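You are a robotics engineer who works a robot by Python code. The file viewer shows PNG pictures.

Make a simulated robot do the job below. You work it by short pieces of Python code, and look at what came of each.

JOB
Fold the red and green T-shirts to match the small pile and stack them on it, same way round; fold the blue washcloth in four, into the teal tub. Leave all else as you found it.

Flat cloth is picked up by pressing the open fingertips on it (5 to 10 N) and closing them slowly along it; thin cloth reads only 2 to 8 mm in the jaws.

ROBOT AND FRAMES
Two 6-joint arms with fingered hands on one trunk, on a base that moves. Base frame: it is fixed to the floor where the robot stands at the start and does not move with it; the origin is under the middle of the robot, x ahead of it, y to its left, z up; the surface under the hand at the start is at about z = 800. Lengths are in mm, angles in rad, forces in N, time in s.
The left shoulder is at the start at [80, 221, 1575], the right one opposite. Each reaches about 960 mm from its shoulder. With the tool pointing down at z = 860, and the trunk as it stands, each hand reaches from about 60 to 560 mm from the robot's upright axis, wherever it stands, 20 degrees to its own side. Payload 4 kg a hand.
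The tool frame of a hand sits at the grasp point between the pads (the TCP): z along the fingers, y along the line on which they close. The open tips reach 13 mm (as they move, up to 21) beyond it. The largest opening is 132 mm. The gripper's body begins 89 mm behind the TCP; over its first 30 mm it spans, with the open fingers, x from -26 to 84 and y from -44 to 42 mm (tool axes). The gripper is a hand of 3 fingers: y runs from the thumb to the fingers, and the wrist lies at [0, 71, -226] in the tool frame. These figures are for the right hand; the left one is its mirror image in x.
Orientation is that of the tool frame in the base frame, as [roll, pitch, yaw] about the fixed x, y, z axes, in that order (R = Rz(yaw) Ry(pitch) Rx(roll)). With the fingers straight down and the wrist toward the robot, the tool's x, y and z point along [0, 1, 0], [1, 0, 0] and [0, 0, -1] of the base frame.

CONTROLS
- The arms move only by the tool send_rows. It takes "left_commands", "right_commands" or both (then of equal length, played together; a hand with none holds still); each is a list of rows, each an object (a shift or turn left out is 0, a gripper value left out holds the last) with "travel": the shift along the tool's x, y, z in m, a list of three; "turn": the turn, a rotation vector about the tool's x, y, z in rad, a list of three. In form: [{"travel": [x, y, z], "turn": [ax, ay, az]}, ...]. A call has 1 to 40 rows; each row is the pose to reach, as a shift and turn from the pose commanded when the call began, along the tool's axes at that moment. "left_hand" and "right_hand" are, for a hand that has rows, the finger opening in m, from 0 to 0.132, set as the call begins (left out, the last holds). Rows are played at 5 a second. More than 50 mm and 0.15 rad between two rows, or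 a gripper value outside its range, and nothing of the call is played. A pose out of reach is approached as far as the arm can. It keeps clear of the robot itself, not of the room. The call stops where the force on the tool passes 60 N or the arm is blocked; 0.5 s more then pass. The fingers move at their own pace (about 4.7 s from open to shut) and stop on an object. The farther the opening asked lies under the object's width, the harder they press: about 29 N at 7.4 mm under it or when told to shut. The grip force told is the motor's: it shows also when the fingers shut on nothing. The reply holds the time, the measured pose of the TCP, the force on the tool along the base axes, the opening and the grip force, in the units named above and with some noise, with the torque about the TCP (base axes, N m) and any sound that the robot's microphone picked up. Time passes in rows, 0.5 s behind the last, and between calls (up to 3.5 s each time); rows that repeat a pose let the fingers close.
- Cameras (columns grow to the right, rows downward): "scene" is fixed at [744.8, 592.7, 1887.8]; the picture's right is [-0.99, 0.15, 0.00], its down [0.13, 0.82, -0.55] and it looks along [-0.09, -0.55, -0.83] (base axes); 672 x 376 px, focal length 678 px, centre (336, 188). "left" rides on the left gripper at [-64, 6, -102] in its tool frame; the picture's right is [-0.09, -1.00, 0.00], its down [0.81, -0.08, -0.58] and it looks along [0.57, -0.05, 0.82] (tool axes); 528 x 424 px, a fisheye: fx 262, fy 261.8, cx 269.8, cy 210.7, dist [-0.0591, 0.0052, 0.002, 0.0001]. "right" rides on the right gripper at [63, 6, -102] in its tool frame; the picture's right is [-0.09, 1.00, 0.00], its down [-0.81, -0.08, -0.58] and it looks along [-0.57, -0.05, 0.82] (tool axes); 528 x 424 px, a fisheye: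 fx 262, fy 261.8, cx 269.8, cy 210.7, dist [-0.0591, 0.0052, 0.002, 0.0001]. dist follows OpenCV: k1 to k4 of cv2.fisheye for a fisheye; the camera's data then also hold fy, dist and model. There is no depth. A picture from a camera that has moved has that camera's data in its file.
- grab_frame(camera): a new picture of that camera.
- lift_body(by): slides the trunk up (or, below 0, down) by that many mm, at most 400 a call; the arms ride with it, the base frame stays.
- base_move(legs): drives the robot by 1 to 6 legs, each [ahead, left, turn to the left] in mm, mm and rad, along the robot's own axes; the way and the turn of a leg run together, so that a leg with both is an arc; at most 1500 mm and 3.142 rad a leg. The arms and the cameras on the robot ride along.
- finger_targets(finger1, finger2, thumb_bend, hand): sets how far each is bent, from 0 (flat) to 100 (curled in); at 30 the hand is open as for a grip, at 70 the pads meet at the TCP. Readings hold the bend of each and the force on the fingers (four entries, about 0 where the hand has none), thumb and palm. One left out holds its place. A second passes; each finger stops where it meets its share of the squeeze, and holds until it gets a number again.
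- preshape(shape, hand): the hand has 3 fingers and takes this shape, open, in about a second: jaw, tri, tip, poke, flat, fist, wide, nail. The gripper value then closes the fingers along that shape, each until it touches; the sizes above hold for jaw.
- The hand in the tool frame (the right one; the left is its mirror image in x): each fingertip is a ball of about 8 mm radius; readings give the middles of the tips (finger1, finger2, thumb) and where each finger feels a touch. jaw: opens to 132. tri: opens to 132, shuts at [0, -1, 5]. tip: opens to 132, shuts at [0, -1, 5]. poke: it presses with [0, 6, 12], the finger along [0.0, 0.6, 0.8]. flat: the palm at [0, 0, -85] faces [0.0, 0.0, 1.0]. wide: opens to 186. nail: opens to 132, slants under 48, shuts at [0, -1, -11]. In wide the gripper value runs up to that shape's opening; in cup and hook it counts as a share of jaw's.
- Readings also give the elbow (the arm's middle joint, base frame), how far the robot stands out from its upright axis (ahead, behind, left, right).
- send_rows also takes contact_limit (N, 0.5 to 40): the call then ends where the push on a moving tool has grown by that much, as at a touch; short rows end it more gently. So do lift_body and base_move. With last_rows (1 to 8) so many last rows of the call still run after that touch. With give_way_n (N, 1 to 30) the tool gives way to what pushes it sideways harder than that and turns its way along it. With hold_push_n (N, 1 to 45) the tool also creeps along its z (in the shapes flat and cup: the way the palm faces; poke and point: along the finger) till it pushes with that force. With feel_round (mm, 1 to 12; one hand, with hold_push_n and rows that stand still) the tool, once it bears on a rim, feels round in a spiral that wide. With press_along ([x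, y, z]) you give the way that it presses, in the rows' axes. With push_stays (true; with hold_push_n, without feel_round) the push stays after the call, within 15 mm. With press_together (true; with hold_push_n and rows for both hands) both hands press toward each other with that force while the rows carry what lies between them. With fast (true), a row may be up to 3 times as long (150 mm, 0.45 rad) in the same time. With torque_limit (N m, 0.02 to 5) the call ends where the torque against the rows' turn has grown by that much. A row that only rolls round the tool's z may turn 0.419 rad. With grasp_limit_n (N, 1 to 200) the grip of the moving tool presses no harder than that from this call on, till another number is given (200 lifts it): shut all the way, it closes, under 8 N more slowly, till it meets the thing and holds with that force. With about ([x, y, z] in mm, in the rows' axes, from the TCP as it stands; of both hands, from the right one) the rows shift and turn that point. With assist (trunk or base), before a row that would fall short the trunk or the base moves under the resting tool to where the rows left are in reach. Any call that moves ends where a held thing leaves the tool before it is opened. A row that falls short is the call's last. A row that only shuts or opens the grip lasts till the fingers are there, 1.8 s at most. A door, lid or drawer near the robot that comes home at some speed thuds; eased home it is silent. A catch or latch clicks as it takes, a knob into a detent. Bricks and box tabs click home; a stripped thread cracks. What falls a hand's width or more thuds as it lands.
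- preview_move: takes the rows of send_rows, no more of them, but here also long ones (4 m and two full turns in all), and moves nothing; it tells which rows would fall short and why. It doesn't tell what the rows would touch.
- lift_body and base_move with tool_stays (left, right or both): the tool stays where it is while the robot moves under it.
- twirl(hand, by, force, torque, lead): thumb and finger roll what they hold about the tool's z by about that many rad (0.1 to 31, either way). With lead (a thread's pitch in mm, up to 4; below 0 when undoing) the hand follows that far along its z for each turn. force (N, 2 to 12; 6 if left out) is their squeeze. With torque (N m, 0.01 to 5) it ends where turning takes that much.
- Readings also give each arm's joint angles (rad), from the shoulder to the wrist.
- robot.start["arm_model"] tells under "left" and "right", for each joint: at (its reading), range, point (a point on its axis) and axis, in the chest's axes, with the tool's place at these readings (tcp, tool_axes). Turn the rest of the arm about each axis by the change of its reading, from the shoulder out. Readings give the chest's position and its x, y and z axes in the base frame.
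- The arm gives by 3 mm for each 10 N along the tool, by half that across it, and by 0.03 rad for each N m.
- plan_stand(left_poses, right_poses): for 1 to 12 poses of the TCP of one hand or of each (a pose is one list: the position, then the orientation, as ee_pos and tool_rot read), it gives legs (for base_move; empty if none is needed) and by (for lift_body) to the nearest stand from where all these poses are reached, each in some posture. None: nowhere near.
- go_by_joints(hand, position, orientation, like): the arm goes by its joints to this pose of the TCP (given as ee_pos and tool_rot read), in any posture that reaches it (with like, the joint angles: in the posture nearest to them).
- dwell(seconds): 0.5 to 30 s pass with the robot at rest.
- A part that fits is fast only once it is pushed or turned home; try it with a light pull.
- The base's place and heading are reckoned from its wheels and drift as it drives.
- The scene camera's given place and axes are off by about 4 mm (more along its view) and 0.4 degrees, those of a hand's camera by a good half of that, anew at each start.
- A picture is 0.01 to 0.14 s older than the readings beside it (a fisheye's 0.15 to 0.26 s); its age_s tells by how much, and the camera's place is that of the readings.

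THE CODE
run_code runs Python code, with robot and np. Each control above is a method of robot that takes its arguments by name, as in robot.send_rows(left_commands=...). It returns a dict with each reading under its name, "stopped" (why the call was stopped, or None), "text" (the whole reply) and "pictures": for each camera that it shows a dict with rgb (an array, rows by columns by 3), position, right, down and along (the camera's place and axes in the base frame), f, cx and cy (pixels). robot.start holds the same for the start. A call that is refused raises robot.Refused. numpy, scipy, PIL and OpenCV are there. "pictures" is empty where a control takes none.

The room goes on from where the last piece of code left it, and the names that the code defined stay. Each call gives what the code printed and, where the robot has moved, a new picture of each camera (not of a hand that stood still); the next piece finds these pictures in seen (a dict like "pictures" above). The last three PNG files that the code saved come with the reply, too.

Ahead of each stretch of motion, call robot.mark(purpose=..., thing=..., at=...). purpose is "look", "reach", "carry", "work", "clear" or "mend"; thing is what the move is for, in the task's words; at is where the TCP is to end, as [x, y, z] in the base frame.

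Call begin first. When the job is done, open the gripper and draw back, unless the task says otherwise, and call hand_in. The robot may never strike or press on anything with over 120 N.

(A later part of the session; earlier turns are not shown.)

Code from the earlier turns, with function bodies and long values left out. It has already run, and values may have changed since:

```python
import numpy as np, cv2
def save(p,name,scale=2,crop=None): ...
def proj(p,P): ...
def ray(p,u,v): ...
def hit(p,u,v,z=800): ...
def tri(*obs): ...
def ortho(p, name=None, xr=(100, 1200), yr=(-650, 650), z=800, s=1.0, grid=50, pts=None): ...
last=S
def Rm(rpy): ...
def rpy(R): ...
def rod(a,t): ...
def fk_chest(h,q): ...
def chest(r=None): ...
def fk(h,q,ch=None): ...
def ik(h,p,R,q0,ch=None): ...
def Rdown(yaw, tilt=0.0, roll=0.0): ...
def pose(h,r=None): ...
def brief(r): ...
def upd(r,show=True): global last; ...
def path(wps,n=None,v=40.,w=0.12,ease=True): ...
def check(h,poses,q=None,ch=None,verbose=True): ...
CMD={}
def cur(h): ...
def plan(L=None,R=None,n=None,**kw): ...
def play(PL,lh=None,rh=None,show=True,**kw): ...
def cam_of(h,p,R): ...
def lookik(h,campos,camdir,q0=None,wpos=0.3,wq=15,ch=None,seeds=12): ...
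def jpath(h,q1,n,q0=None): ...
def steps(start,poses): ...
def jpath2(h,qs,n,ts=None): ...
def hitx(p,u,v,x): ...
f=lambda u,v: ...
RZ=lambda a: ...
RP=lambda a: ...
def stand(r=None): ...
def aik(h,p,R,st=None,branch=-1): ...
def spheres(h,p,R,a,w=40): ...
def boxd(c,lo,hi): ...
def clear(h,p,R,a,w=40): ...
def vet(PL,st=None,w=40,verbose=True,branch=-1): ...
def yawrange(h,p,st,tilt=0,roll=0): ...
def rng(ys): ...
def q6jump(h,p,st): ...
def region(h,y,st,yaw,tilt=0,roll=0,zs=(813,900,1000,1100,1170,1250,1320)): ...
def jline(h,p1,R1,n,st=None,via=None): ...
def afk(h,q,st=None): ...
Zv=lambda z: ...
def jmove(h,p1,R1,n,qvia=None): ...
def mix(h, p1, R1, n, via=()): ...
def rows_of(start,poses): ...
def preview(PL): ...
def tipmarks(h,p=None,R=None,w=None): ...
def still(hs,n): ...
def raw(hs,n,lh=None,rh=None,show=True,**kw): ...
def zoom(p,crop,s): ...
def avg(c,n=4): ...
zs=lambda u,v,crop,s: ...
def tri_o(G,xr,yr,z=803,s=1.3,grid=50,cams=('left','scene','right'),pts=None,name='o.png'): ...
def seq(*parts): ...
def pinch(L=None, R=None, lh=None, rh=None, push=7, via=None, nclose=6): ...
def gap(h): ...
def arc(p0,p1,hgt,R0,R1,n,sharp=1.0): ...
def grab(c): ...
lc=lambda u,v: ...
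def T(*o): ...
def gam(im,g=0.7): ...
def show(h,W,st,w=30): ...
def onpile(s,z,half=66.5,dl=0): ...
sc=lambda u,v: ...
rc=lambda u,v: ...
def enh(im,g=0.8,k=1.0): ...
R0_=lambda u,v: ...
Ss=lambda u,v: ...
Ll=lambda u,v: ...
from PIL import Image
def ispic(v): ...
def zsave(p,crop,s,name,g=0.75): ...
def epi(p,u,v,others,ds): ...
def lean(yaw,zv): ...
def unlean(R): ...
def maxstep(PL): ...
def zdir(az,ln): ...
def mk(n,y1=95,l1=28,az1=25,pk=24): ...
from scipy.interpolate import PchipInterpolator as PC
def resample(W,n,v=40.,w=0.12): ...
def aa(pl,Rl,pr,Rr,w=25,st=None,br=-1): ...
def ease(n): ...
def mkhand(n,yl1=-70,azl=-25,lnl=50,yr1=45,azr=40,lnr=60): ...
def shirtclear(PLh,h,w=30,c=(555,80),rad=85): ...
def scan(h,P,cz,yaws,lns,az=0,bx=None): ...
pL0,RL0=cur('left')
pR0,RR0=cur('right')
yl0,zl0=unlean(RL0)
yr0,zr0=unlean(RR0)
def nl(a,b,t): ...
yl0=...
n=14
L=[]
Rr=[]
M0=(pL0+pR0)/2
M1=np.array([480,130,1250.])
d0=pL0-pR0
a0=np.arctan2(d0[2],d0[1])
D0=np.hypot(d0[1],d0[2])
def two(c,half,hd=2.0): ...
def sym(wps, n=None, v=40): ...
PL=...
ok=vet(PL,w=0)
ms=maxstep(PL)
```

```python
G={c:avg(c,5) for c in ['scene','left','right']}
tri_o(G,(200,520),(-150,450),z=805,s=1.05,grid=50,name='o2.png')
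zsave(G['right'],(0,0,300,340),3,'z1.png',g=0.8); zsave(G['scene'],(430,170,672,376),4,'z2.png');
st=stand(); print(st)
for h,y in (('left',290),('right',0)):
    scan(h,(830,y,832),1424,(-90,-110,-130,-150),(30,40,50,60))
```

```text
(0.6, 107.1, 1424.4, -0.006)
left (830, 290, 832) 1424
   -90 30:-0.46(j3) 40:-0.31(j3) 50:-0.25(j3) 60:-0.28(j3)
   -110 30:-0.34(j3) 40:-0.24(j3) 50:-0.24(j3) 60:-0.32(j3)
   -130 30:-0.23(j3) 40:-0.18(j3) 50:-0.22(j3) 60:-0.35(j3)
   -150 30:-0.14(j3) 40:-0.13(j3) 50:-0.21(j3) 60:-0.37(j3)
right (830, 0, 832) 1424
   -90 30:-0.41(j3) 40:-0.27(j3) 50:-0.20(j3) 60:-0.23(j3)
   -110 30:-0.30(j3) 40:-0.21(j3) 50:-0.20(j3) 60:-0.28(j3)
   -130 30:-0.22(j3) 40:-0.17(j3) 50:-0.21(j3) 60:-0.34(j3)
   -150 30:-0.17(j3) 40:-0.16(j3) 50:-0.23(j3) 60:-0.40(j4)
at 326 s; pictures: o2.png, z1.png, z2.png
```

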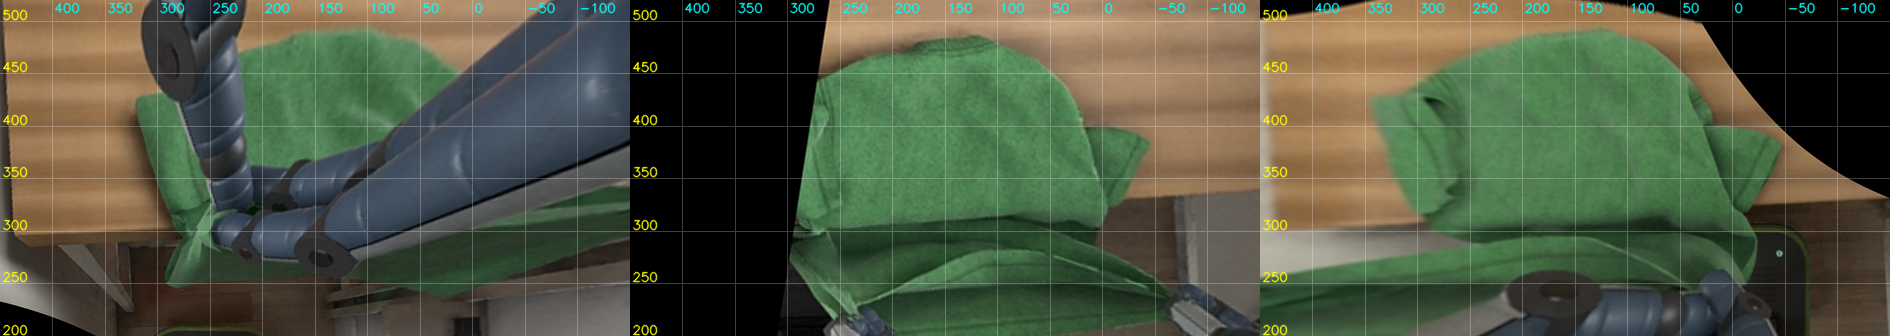

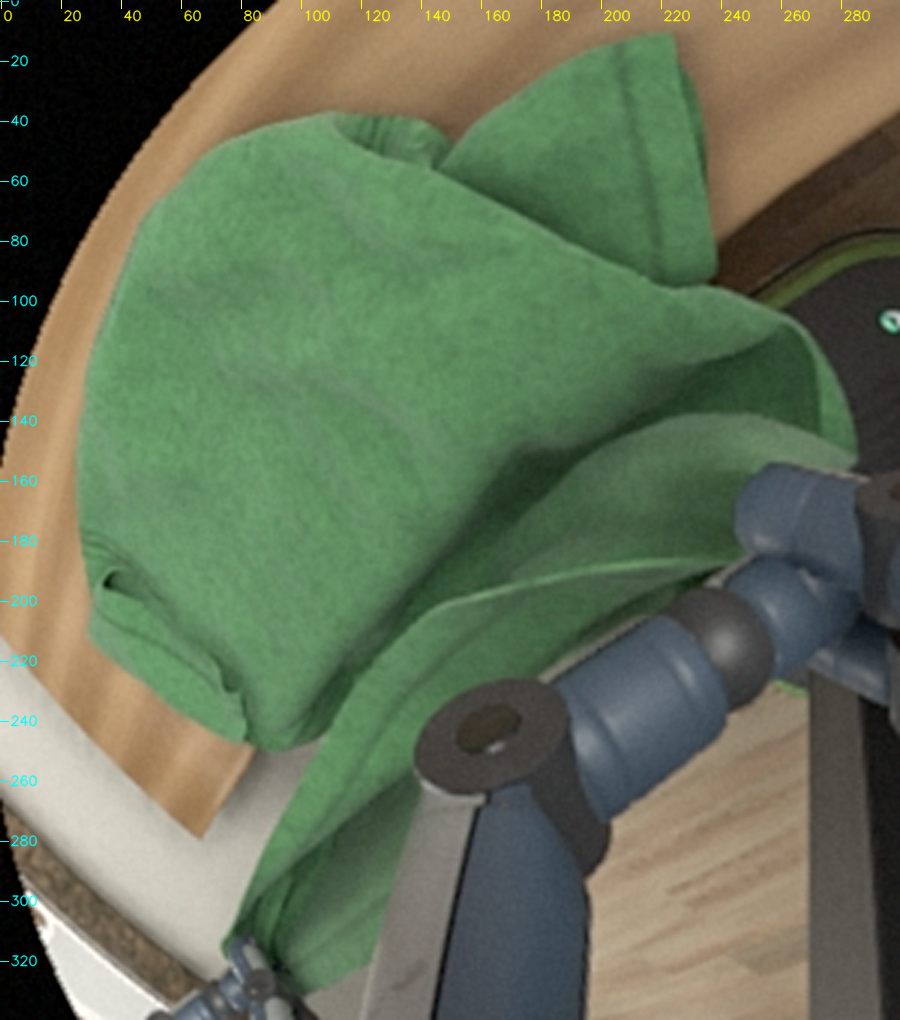

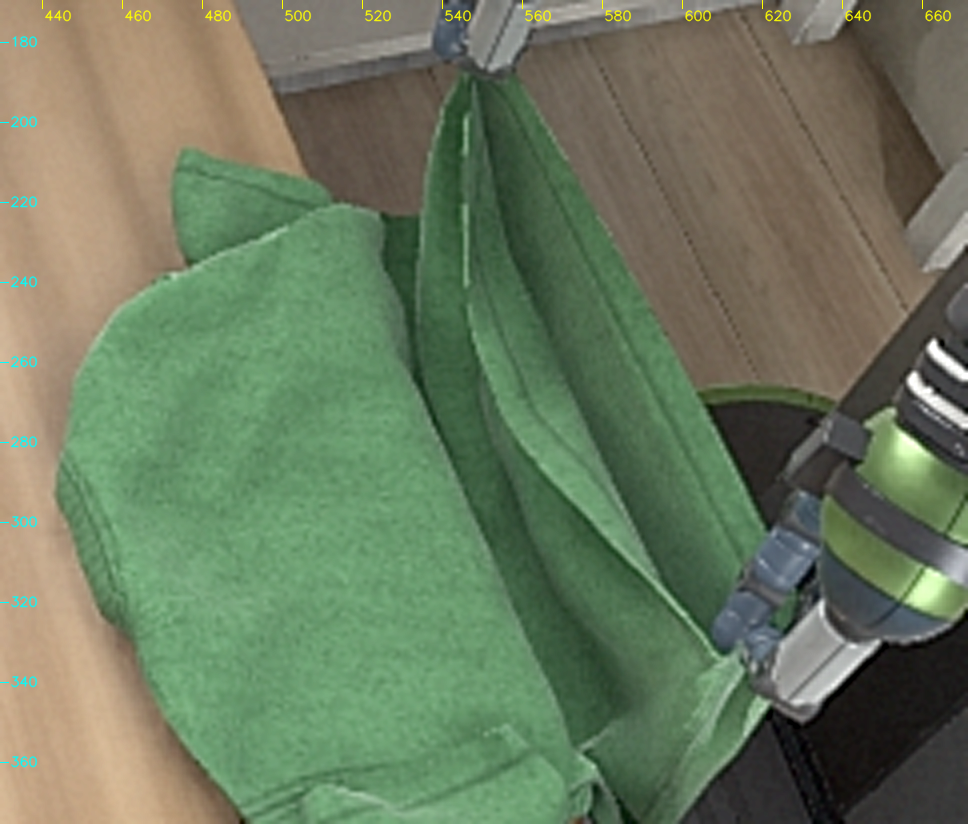

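```python
robot.mark(purpose='mend',thing='green T-shirt (let it hang behind the table edge)',at=[116,-16,1066])
r=robot.lift_body(by=155); upd(r,False); CMD.clear()
r=robot.base_move(legs=[[-160,0,0]]); upd(r); CMD.clear()
G={c:avg(c,3) for c in ['scene','left','right']}
```

```text
t=330.4 stopped=None
 l p=[102.3, 267.4, 1068.4] rpy=[-3.077, -0.087, -0.704] F=[0.1, -0.7, -1.0] w=0.0 g=28.8 q=[-0.8, -0.61, 0.0, 2.4, -0.78, -1.73, -1.59]
 r p=[117.6, -15.0, 1070.0] rpy=[-3.141, -0.007, -0.529] F=[0.3, 1.2, 0.3] w=0.0 g=28.9 q=[-0.24, -0.59, 0.0, 2.41, 0.5, -1.33, 2.33]
 base [-162.0, 106.8, -0.005] chest [-157.6, 108.1, 1579.9]
at 332 s; pictures: scene, right, left
```

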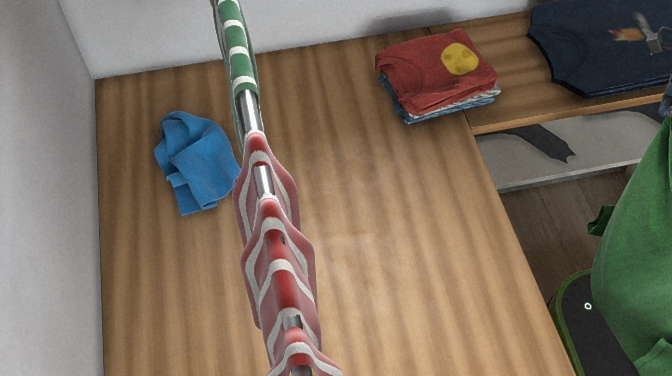

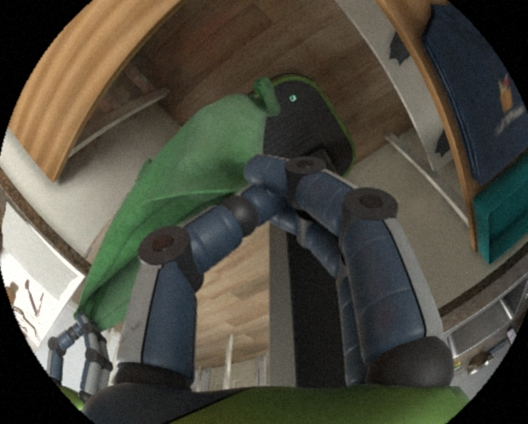

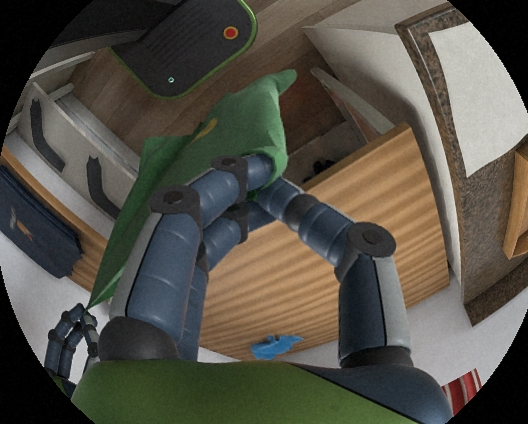

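```python
G={c:avg(c,5) for c in ['scene','left','right']}
S,Lc,Rc=G['scene'],G['left'],G['right']
print(hit(Lc,313,70,0),hit(Rc,168,94,0)); T((Lc,313,70),(Rc,168,94)); T((Lc,411,126),(Rc,57,184))
print({k:v for k,v in last.items() if 'stands' in k or 'ahead' in k or 'extent' in k})
a=ortho(Lc,xr=(-200,900),yr=(-500,700),z=0,s=0.7,grid=100); b=ortho(Rc,xr=(-200,900),yr=(-500,700),z=0,s=0.7,grid=100)
Image.fromarray(gam(np.hstack([a,b]),0.7)).save('o2.png')
zsave(Lc,(100,0,440,200),4,'z1.png',g=0.6);
```

```text
[336.04718556 411.07347743   0.        ] [325.27712513 422.31936337   0.        ]
[322. 406.  44.] [2.9 2.9]
[292. 440. 801.] [3.5 3.5]
{'stands out': [360.0, 290.0, 430.0, 320.0]}
at 335 s; pictures: o2.png, z1.png
```

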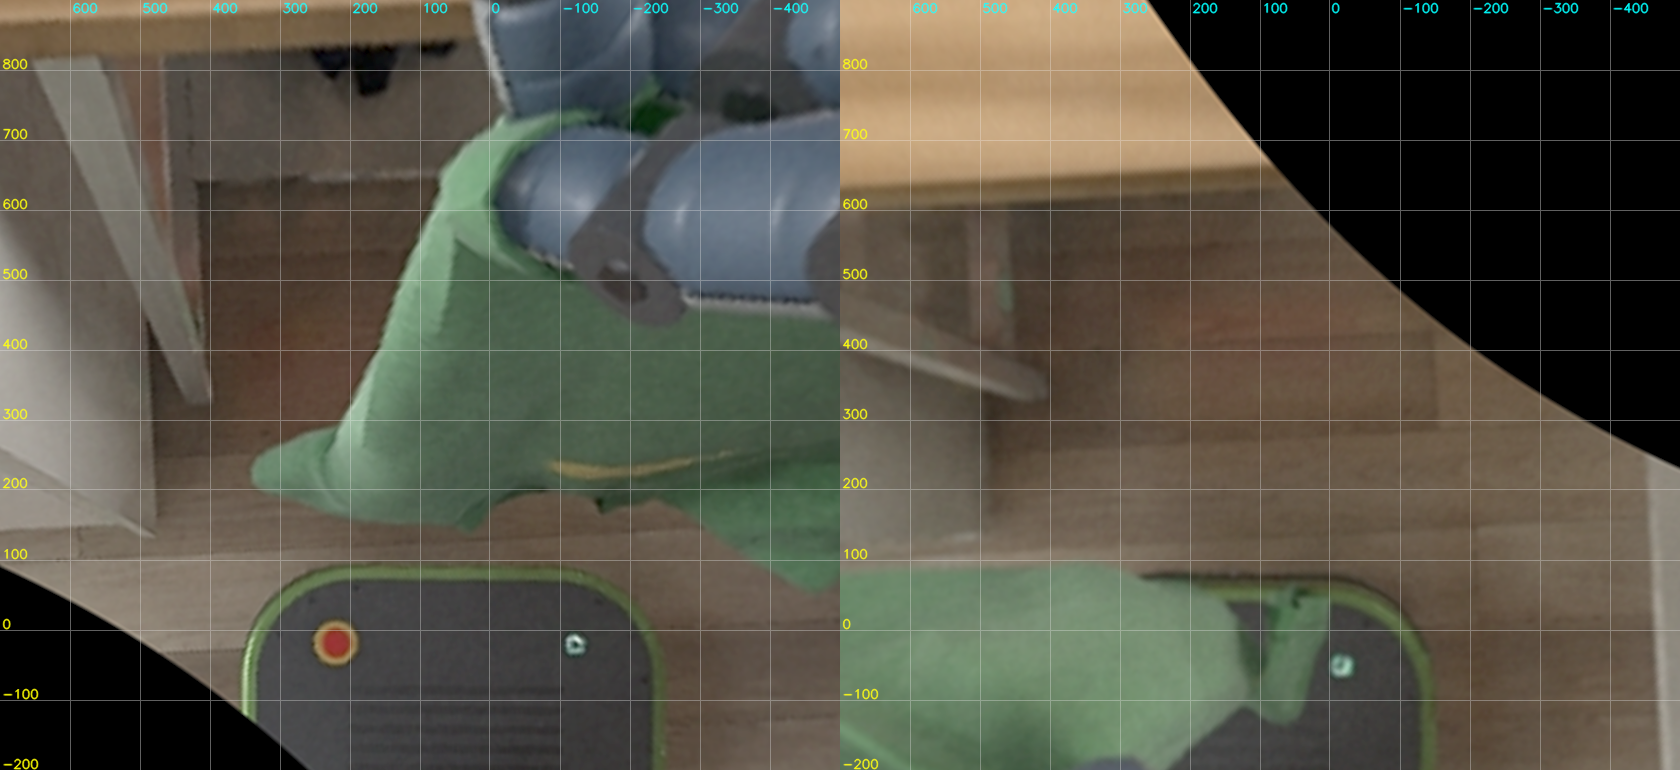

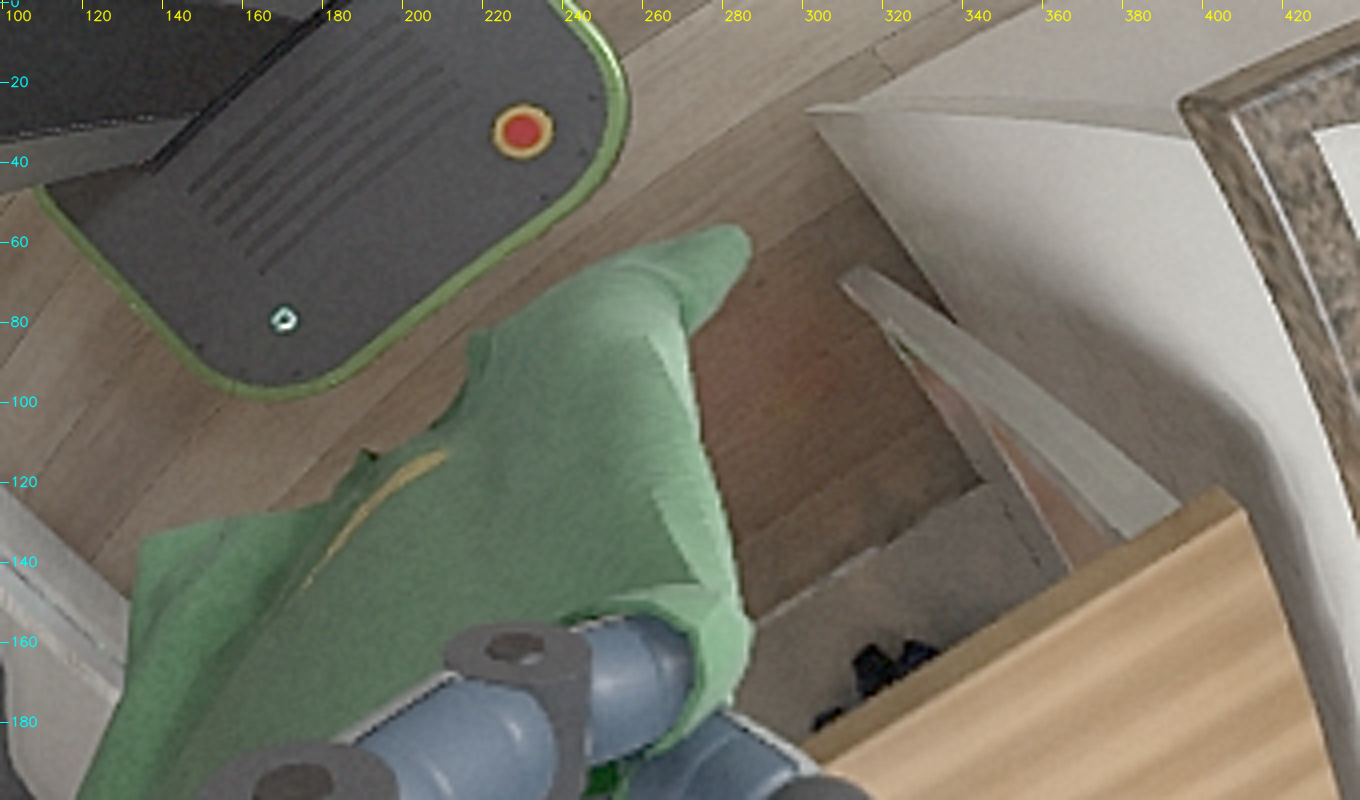

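```python
robot.mark(purpose='work',thing='green T-shirt (lay it flat)',at=[765,0,832])
r=robot.base_move(legs=[[268,0,0]]); upd(r); CMD.clear()
c0=(cur('left')[0]+cur('right')[0])/2; print(c0)
yc=c0[1]
PL=sym([((470,yc+3,1020),142,3,lean(-122,zdir(0,16)),lean(-124,zdir(10,8))),((550,yc+6,930),143,3,lean(-108,zdir(0,22)),lean(-130,zdir(5,16))),((610,yc+8,865),144,3,lean(-98,zdir(0,24)),lean(-136,zdir(0,22))),((760,yc+14,832),145,3,lean(-92,zdir(0,32)),lean(-140,zdir(0,30)))],v=30)
ok=vet(PL,w=0); ms=maxstep(PL); print(ok,ms)
G={c:avg(c,2) for c in ['scene','left','right']}
```

```text
t=338.0 stopped=None
 l p=[367.8, 265.7, 1068.2] rpy=[-3.077, -0.087, -0.706] F=[0.5, -0.6, -0.7] w=0.0 g=29.5 q=[-0.8, -0.61, 0.0, 2.4, -0.78, -1.73, -1.59]
 r p=[383.0, -16.7, 1069.9] rpy=[3.141, -0.005, -0.529] F=[0.5, 0.8, 0.3] w=0.0 g=29.1 q=[-0.24, -0.59, 0.0, 2.41, 0.5, -1.33, 2.33]
 base [106.2, 103.8, -0.006] chest [107.9, 106.5, 1579.9]
[ 375.4   124.5  1069.05]
left n 19 margin -0.08 (row 18 joint 3) Dmax 724 jump 0.25 {'towel': 104, 'wallR': 666, 'wallF': 289, 'counter': 164, 'table': 66} qend [-0.24  0.59  0.21 -1.2  -0.9  -0.3 ]
right n 19 margin -0.07 (row 18 joint 3) Dmax 723 jump 0.34 {'towel': 142, 'wallR': 326, 'wallF': 289, 'counter': 454, 'table': 79} qend [-0.15  0.54  0.21  2.44 -0.47  0.14]
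 arm-arm 139 at row 12
False {'left': (np.float64(28.5), 0.059), 'right': (np.float64(28.5), 0.044)}
at 339 s; pictures: scene, right, left
```

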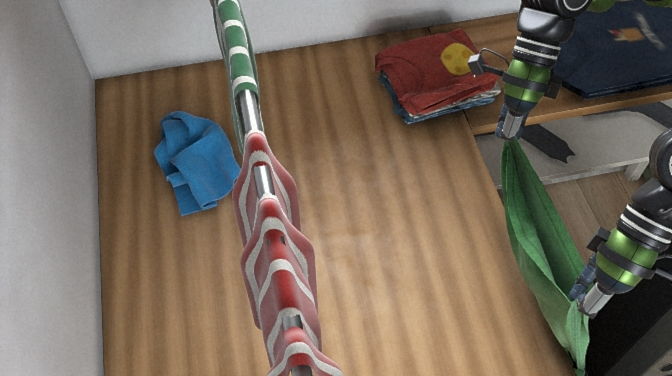

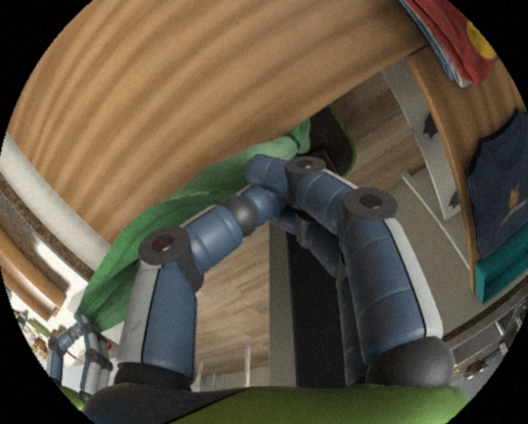

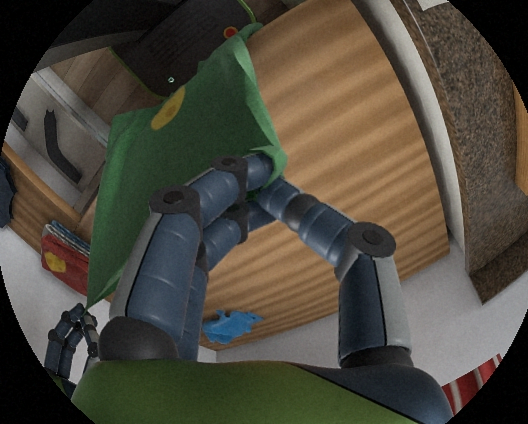

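```python
r=robot.lift_body(by=-160); upd(r,False); CMD.clear()
PL=sym([((470,yc+3,872),142.5,3,lean(-118,zdir(0,10)),lean(-126,zdir(10,4))),((610,yc+8,845),144,3,lean(-100,zdir(0,14)),lean(-134,zdir(0,8))),((760,yc+14,830),145,3,lean(-92,zdir(0,16)),lean(-140,zdir(0,12)))],v=26)
ok=vet(PL,w=0); ms=maxstep(PL); print(ok,ms)
if ok and preview(PL):
    r=play(PL)
    G={c:avg(c,4) for c in ['scene','left','right']}
    tri_o(G,(280,860),(-180,450),z=803,s=1.0,grid=50,name='o2.png')
```

```text
left n 19 margin 0.19 (row 0 joint 3) Dmax 640 jump 0.09 {'towel': 57, 'wallR': 663, 'wallF': 289, 'counter': 96, 'table': 86} qend [-0.22  0.39  1.17 -0.75 -1.48 -1.24]
right n 19 margin 0.18 (row 0 joint 3) Dmax 623 jump 0.08 {'towel': 76, 'wallR': 326, 'wallF': 273, 'counter': 454, 'table': 88} qend [-0.13  0.31  1.27  0.46 -0.82  2.34]
 arm-arm 139 at row 18
True {'left': (np.float64(22.7), 0.051), 'right': (np.float64(22.7), 0.026)}
preview: ['every row is in reach']
t=347.1 stopped=None
 l p=[752.4, 283.5, 828.8] rpy=[-3.131, -0.277, -0.038] F=[-0.9, 0.3, -0.5] w=0.0 g=28.8 q=[-0.22, 0.36, 0.0, 1.21, -0.75, -1.49, -1.25]
 r p=[768.0, -6.6, 829.1] rpy=[-2.983, -0.133, -0.882] F=[0.9, 0.4, 0.8] w=0.0 g=28.9 q=[-0.14, 0.29, 0.0, 1.3, 0.46, -0.83, 2.34]
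 base [106.0, 103.8, -0.006] chest [108.9, 106.1, 1420.1]
 left joints allow a turn about the tool's z of: [1.396, -4.538] | right joints allow a turn about the tool's z of: [0.349, -5.585]
at 347 s; pictures: scene, right, left, o2.png
```

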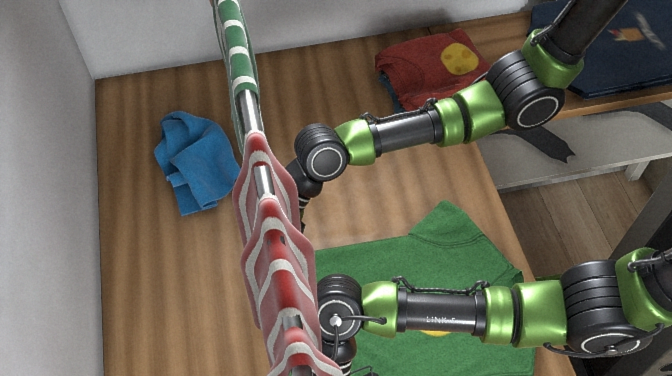

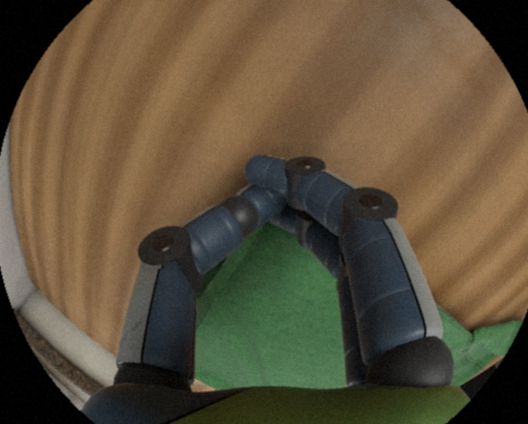

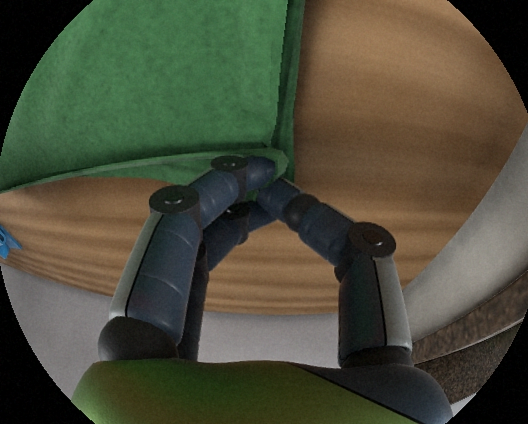

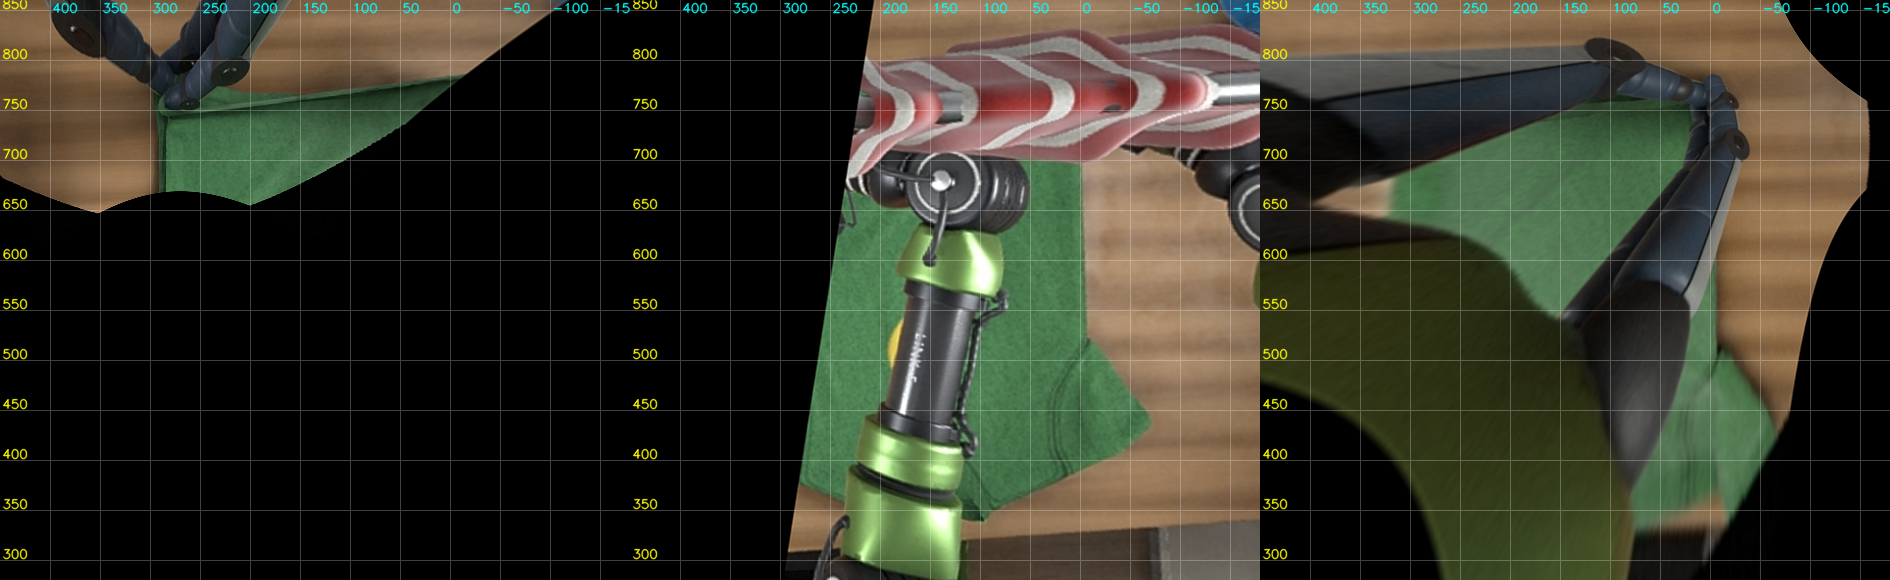

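```python
st=stand(); print(st)
def scan(h,P,cz,yaws,lns,az=0,bx=None):
    s2=(st[0] if bx is None else bx,st[1],cz,st[3]); print(h,P,'chest',cz,'bx',s2[0])
    for yaw in yaws:
        o=[]
        for ln in lns:
            a=aik(h,np.array(P,float),lean(yaw,zdir(az,ln)),s2); o.append('%d:%5.2f(j%d)'%(ln,a['mg'],a['j']))
        print('  ',yaw,' '.join(o))
scan('left',(385,58,816),1420,(-90,-105,-120,90,105),(0,8))
scan('right',(750,58,816),1420,(-90,-105,90),(0,8))
print('--- hang')
scan('left',(470,320,1000),1420,(0,20,40,-150,-165),(0,15,30,45,60))
scan('right',(470,-50,1000),1420,(-150,-165),(0,15,30,45,60))
scan('left',(250,320,1060),1575,(0,20,40,-150,-165),(-15,0,15,30,45,60),bx=3)
scan('left',(700,330,850),1425,(0,20,40,-150,-165),(-15,0,15,30),bx=3)
scan('left',(345,330,820),1425,(0,20,40,-150,-165),(0,15,30,45,60),bx=3)
scan('right',(345,-40,820),1425,(-150,-165),(0,15,30,45,60),bx=3)
```

```text
(108.9, 106.1, 1420.1, -0.006)
left (385, 58, 816) chest 1420 bx 108.9
   -90 0:-0.24(j5) 8:-0.20(j5)
   -105 0:-0.14(j5) 8:-0.11(j5)
   -120 0:-0.01(j5) 8: 0.01(j5)
   90 0: 0.64(j3) 8: 0.60(j3)
   105 0: 0.42(j6) 8: 0.36(j6)
right (750, 58, 816) chest 1420 bx 108.9
   -90 0: 0.60(j3) 8: 0.73(j5)
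   -105 0: 0.73(j3) 8: 0.88(j5)
   90 0:-0.09(j3) 8: 0.44(j5)
--- hang
left (470, 320, 1000) chest 1420 bx 108.9
   0 0:-0.91(j5) 15:-0.71(j5) 30:-0.41(j5) 45:-0.01(j3) 60:-0.01(j3)
   20 0:-0.83(j5) 15:-0.65(j5) 30:-0.36(j5) 45:-0.01(j3) 60: 0.00(j3)
   40 0:-0.67(j5) 15:-0.51(j5) 30:-0.25(j5) 45: 0.00(j3) 60: 0.03(j3)
   -150 0: 0.07(j3) 15:-0.00(j3) 30: 0.02(j3) 45: 0.12(j3) 60: 0.28(j3)
   -165 0: 0.04(j3) 15:-0.01(j3) 30: 0.02(j3) 45: 0.13(j3) 60: 0.26(j1)
right (470, -50, 1000) chest 1420 bx 108.9
   -150 0: 0.07(j3) 15: 0.00(j3) 30: 0.02(j3) 45: 0.12(j3) 60: 0.17(j4)
   -165 0:-0.10(j6) 15:-0.13(j6) 30: 0.03(j3) 45: 0.14(j3) 60: 0.30(j3)
left (250, 320, 1060) chest 1575 bx 3
   0 -15:-0.81(j5) 0:-0.59(j5) 15:-0.30(j5) 30: 0.09(j3) 45: 0.10(j3) 60: 0.09(j1)
   20 -15:-0.75(j5) 0:-0.55(j5) 15:-0.26(j5) 30: 0.10(j3) 45: 0.11(j3) 60: 0.12(j1)
   40 -15:-0.62(j5) 0:-0.44(j5) 15:-0.18(j5) 30: 0.11(j3) 45: 0.14(j3) 60: 0.19(j1)
   -150 -15: 0.16(j3) 0: 0.10(j3) 15: 0.13(j3) 30: 0.19(j1) 45:-0.40(j5) 60:-0.71(j5)
   -165 -15: 0.14(j3) 0: 0.09(j3) 15: 0.13(j3) 30: 0.14(j1) 45:-0.67(j0) 60:-0.86(j0)
left (700, 330, 850) chest 1425 bx 3
   0 -15:-1.21(j5) 0:-0.59(j3) 15:-0.01(j3) 30: 0.28(j5)
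   20 -15:-1.17(j5) 0:-0.56(j3) 15: 0.26(j5) 30: 0.30(j5)
   40 -15:-1.06(j5) 0:-0.46(j3) 15: 0.29(j5) 30: 0.37(j5)
   -150 -15: 0.38(j3) 0: 0.58(j6) 15: 0.72(j6) 30: 1.06(j6)
   -165 -15: 0.20(j6) 0: 0.23(j6) 15: 0.33(j6) 30: 0.61(j6)
left (345, 330, 820) chest 1425 bx 3
   0 0:-0.37(j5) 15:-0.12(j5) 30: 0.21(j5) 45: 0.47(j3) 60: 0.44(j1)
   20 0:-0.33(j5) 15:-0.09(j5) 30: 0.22(j5) 45: 0.48(j3) 60: 0.45(j1)
   40 0:-0.24(j5) 15:-0.01(j5) 30: 0.28(j5) 45: 0.50(j3) 60: 0.46(j1)
   -150 0: 0.50(j3) 15: 0.49(j3) 30: 0.45(j1) 45: 0.43(j1) 60: 0.48(j1)
   -165 0: 0.28(j6) 15: 0.48(j3) 30: 0.43(j1) 45: 0.41(j1) 60: 0.41(j4)
right (345, -40, 820) chest 1425 bx 3
   -150 0: 0.27(j6) 15: 0.31(j6) 30: 0.03(j6) 45: 0.36(j4) 60: 0.32(j4)
   -165 0:-0.12(j6) 15: 0.11(j6) 30: 0.47(j1) 45: 0.46(j1) 60: 0.52(j1)
at 347 s; pictures: none, as the robot has not moved
```

```python
pL0,RL0=cur('left'); pR0,RR0=cur('right')
dn={'left':[(pL0+Zv(-5),RL0),(pL0+Zv(-9),RL0)],'right':[(pR0+Zv(-5),RR0),(pR0+Zv(-9),RR0)]}
RLa=lean(-128,zdir(-30,4)); RRb=lean(-100,zdir(0,4))
pL1=pL0+Zv(-9); pR1=pR0+Zv(-9)
n=20
WL=path([(pL1,RL0),(pL1+np.array([8,0,32]),RL0),(np.array([640,240,885.]),lean(-105,zdir(-10,16))),(np.array([480,130,900.]),lean(-124,zdir(-25,12))),(np.array([388,60,875.]),RLa)],n=n)
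WR=path([(pR1,RR0),(pR1+np.array([8,-4,30]),RR0),(np.array([748,58,853.]),RRb)],n=12); WR+=[WR[-1]]*(n-12)
PL={'left':[(pL1,RL0)]*3+WL,'right':[(pR1,RR0)]*3+WR}
print(vet(PL,w=40),maxstep(PL))
```

```text
left n 23 margin -0.02 (row 22 joint 5) Dmax 643 jump 0.13 {'towel': 28, 'wallR': 483, 'wallF': 283, 'counter': 108, 'table': 77} qend [-1.13 -0.08  1.93 -0.74 -2.03 -1.35]
right n 23 margin 0.65 (row 4 joint 6) Dmax 646 jump 0.09 {'towel': 22, 'wallR': 353, 'wallF': 240, 'counter': 375, 'table': 79} qend [-0.2   0.47  1.13  0.66 -1.31  1.83]
 arm-arm -34 at row 22
False {'left': (np.float64(33.3), 0.044), 'right': (np.float64(16.8), 0.076)}
at 347 s; pictures: none, as the robot has not moved
```

```python
RLa=lean(98,zdir(-30,3)); RRb=lean(-97,zdir(0,4))
pA=np.array([388,62,880.])
key=[(pL1,-92,0,16),(pL1+np.array([6,0,30]),-92,0,16),(np.array([700,270,868.]),-70,0,24),(np.array([630,250,885.]),-25,-5,30),(np.array([560,210,895.]),20,-15,32),(np.array([480,150,900.]),60,-25,24),(pA,98,-30,3)]
def keypath(key,m=300):
    P=np.array([k[0] for k in key],float); A=np.array([k[1:] for k in key],float)
    d=[max(np.linalg.norm(P[i+1]-P[i])/30,abs(A[i+1,0]-A[i,0])/7,abs(A[i+1,2]-A[i,2])/7,1e-3) for i in range(len(P)-1)]; s=np.r_[0,np.cumsum(d)]
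    u=np.linspace(0,s[-1],m); pp=PC(s,P)(u); aa_=PC(s,A)(u)
    return [(p,lean(a[0],zdir(a[1],a[2]))) for p,a in zip(pp,aa_)]
n=30
WL=resample(keypath(key),n,v=25)
WR=path([(pR1,RR0),(pR1+np.array([8,-4,28]),RR0),(np.array([748,58,850.]),RRb)],n=12); WR+=[WR[-1]]*(n-12)
PL={'left':[(pL1,RL0)]*3+WL,'right':[(pR1,RR0)]*3+WR}
print(vet(PL,w=40),maxstep(PL))
```

```text
left n 33 margin -0.05 (row 15 joint 5) Dmax 643 jump 0.21 {'towel': 33, 'wallR': 535, 'wallF': 286, 'counter': 90, 'table': 77} qend [-0.79 -0.31  2.14  0.4  -1.22  2.48]
right n 33 margin 0.66 (row 3 joint 6) Dmax 651 jump 0.09 {'towel': 24, 'wallR': 353, 'wallF': 239, 'counter': 374, 'table': 79} qend [-0.19  0.49  1.1   0.67 -1.33  1.78]
 arm-arm 56 at row 32
False {'left': (np.float64(23.5), 0.136), 'right': (np.float64(15.4), 0.08)}
at 347 s; pictures: none, as the robot has not moved
```

```python
key=[(pL1,-92,0,16),(pL1+np.array([6,0,30]),-92,0,16),(np.array([700,270,868.]),-70,-3,28),(np.array([630,250,880.]),-25,-8,41),(np.array([560,210,888.]),20,-18,38),(np.array([480,150,895.]),60,-25,24),(pA,98,-30,3)]
WL=resample(keypath(key),n,v=25)
PL={'left':[(pL1,RL0)]*3+WL,'right':[(pR1,RR0)]*3+WR}
ok=vet(PL,w=40); ms=maxstep(PL); print(ok,ms)
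if ok and ms['left'][1]<0.149:
    robot.mark(purpose='work',thing='green T-shirt (lay it flat)',at=[768,-7,820])
    r=play(dn,show=False)
    robot.mark(purpose='reach',thing='green T-shirt (fold line at shoulder and hem)',at=[388,62,880])
    a={h:PL[h][:6] for h in PL}; b={h:PL[h][6:] for h in PL}
    r=play(a,lh=16,rh=16,show=False)
    Gm={c:grab(c) for c in ['left','right']}
    r=play(b,lh=40,rh=40)
    G={c:avg(c,4) for c in ['scene','left','right']}
    tri_o(G,(280,860),(-180,450),z=803,s=1.0,grid=50,name='o2.png')
    Image.fromarray(np.hstack([Gm['left']['rgb'],Gm['right']['rgb']])).save('z1.png')
```

```text
left n 33 margin 0.16 (row 17 joint 5) Dmax 643 jump 0.22 {'towel': 33, 'wallR': 535, 'wallF': 287, 'counter': 90, 'table': 77} qend [-0.79 -0.31  2.14  0.4  -1.22  2.48]
right n 33 margin 0.66 (row 3 joint 6) Dmax 651 jump 0.09 {'towel': 24, 'wallR': 353, 'wallF': 239, 'counter': 374, 'table': 79} qend [-0.19  0.49  1.1   0.67 -1.33  1.78]
 arm-arm 56 at row 32
True {'left': (np.float64(23.6), 0.14), 'right': (np.float64(15.4), 0.08)}
t=357.1 stopped=None
 l p=[388.3, 63.5, 878.6] rpy=[-3.105, 0.045, -3.002] F=[0.3, 0.4, -0.3] w=39.4 g=0.1 q=[-0.8, -0.32, 0.0, 2.15, 0.4, -1.2, 2.48]
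 r p=[748.3, 57.4, 848.8] rpy=[-3.135, -0.07, -0.124] F=[1.2, -0.3, 0.6] w=39.7 g=0.1 q=[-0.2, 0.47, 0.0, 1.12, 0.66, -1.34, 1.78]
 base [106.0, 103.8, -0.006] chest [108.0, 106.3, 1420.1]
 left joints allow a turn about the tool's z of: [1.222, -0.349] | right joints allow a turn about the tool's z of: [1.047, -1.396]
at 357 s; pictures: scene, right, left, o2.png, z1.png
```

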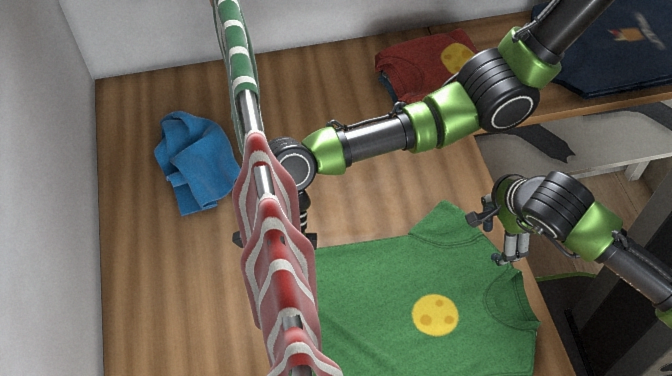

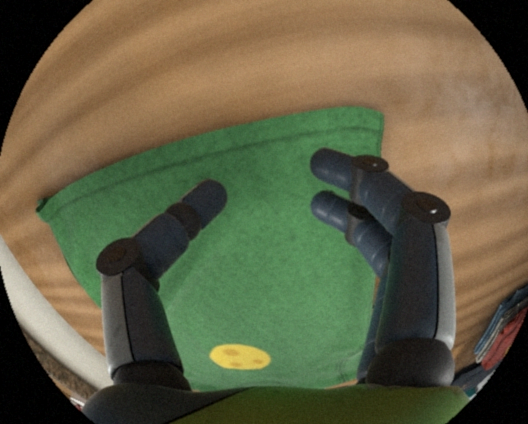

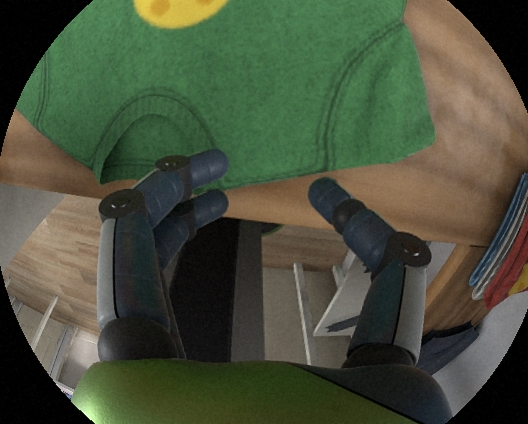

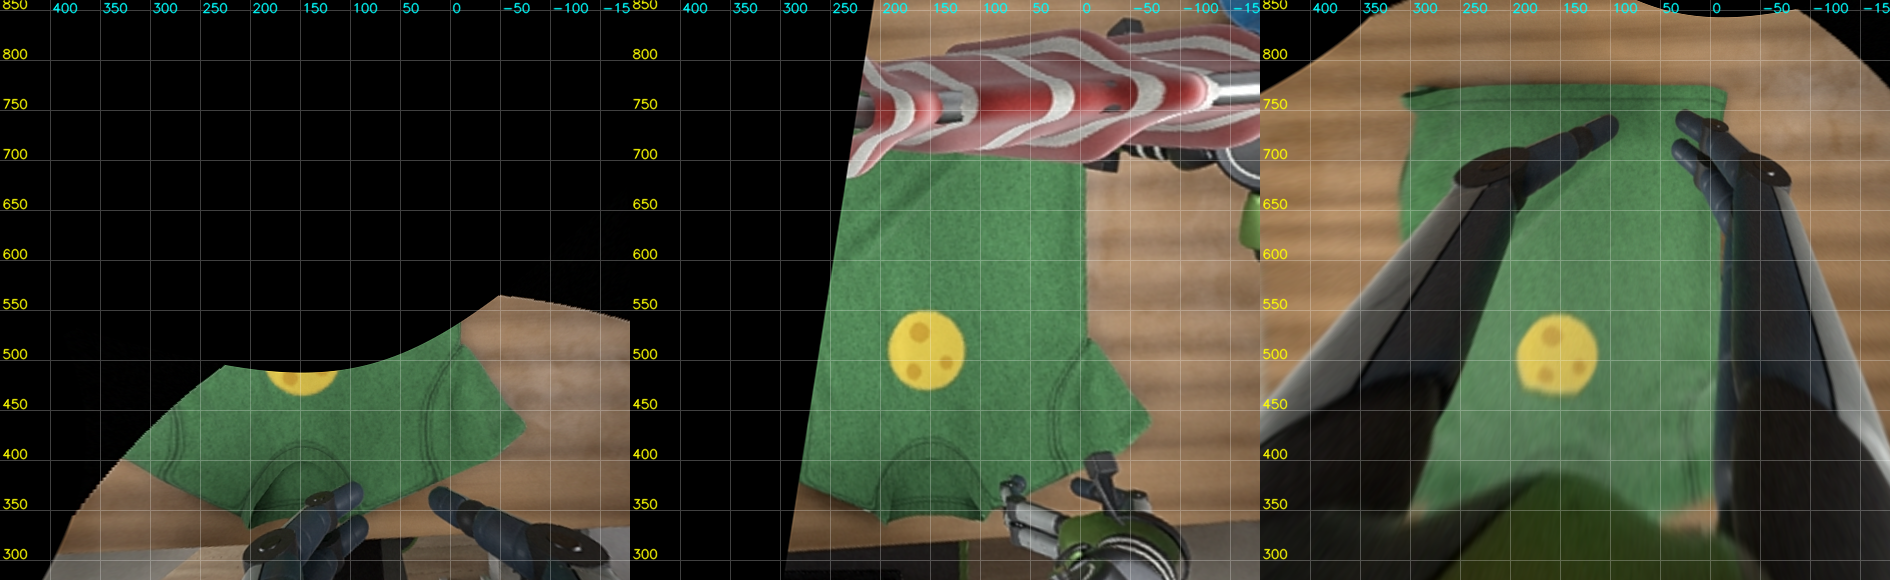

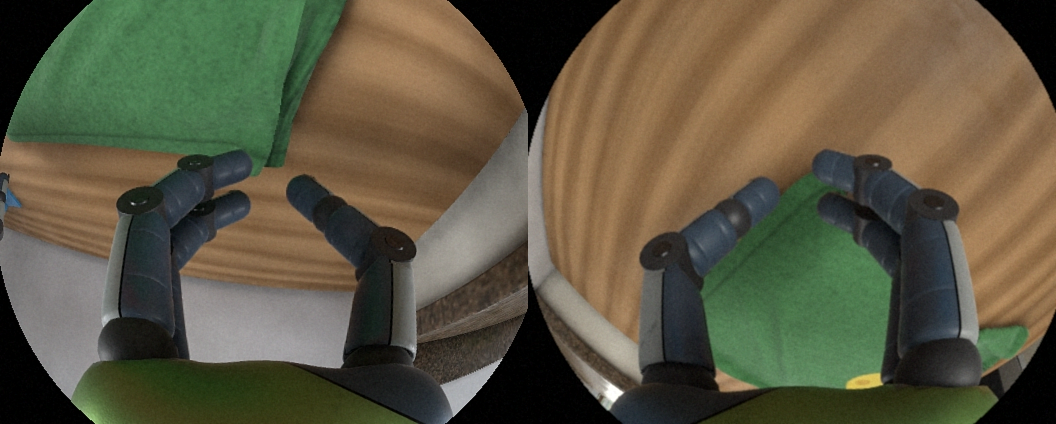

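```python
a=ortho(G['left'],xr=(320,520),yr=(-90,340),z=803,s=3,grid=25); b=ortho(G['right'],xr=(650,800),yr=(-90,340),z=804,s=3,grid=25)
Image.fromarray(gam(np.vstack([b,a]),0.75)).save('o2.png')
```

```text
at 357 s; pictures: o2.png
```

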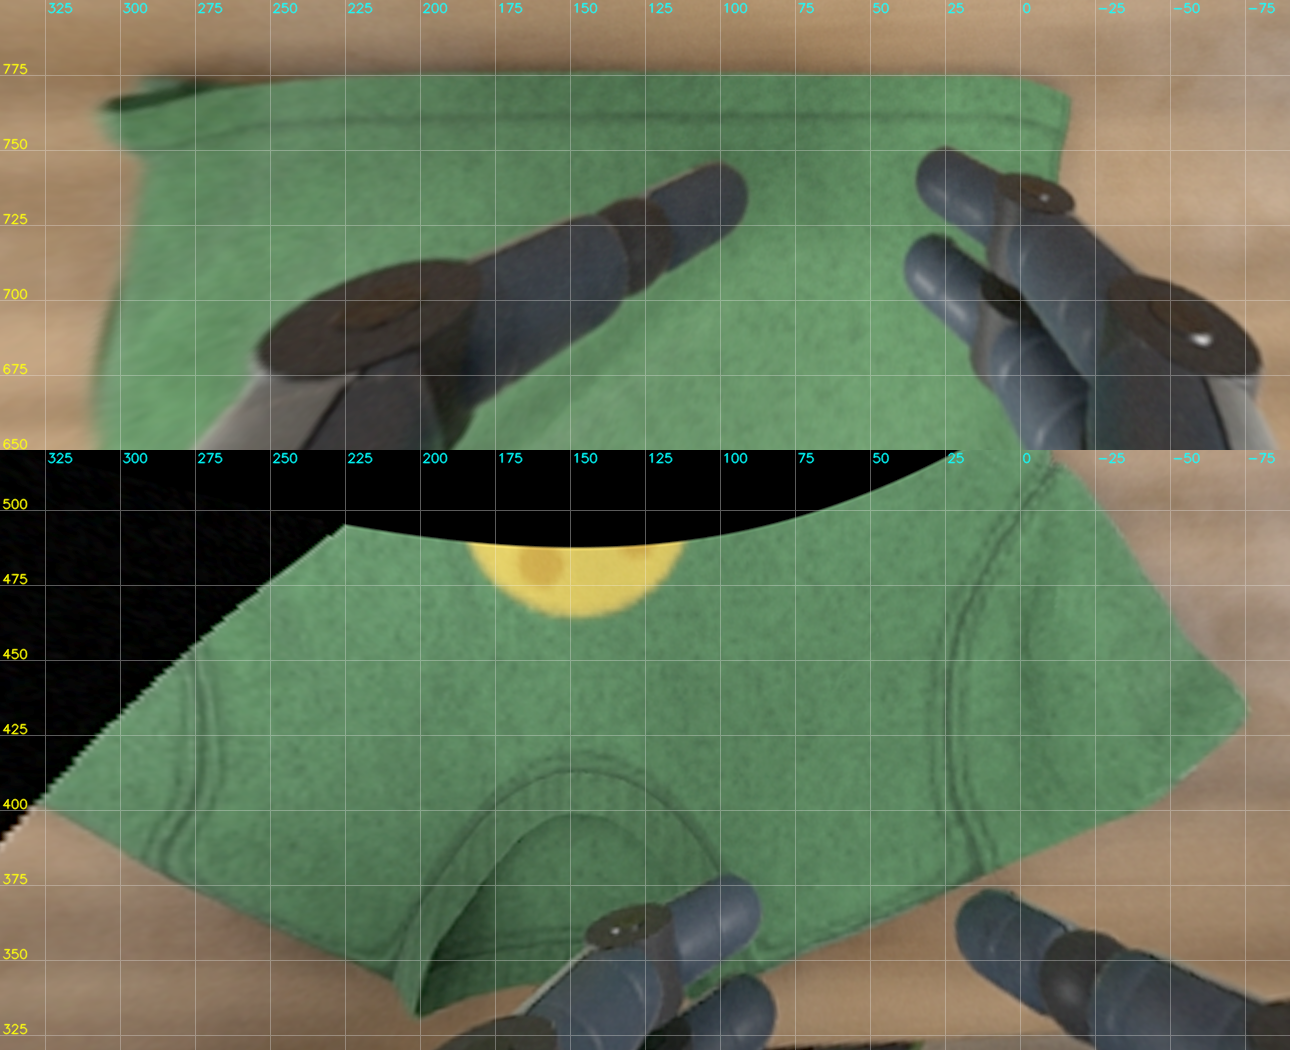

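```python
robot.mark(purpose='reach',thing='green T-shirt (fold line at shoulder and hem)',at=[377,59,816])
r=pinch(L=(np.array([377,59,819.]),Rdown(106)),R=(np.array([758,60,819.]),Rdown(-95)),push=7)
G={c:avg(c,3) for c in ['scene','left','right']}
a=zsave(G['left'],(100,40,440,300),3,None); b=zsave(G['right'],(100,40,440,300),3,None); Image.fromarray(np.hstack([a,b])).save('z1.png')
```

```text
press [([376.5, 60.1, 815.6], 8.0), ([758.3, 59.4, 815.7], 6.4)]
left shut [377.2, 59.8, 815.7] F [-1.7, 1.7, 7.0] w 0.0 g 29.1 gap 15.1
right shut [758.6, 59.5, 815.1] F [1.2, 0.1, 6.5] w 0.0 g 29.6 gap 11.3
at 364 s; pictures: scene, right, left
```

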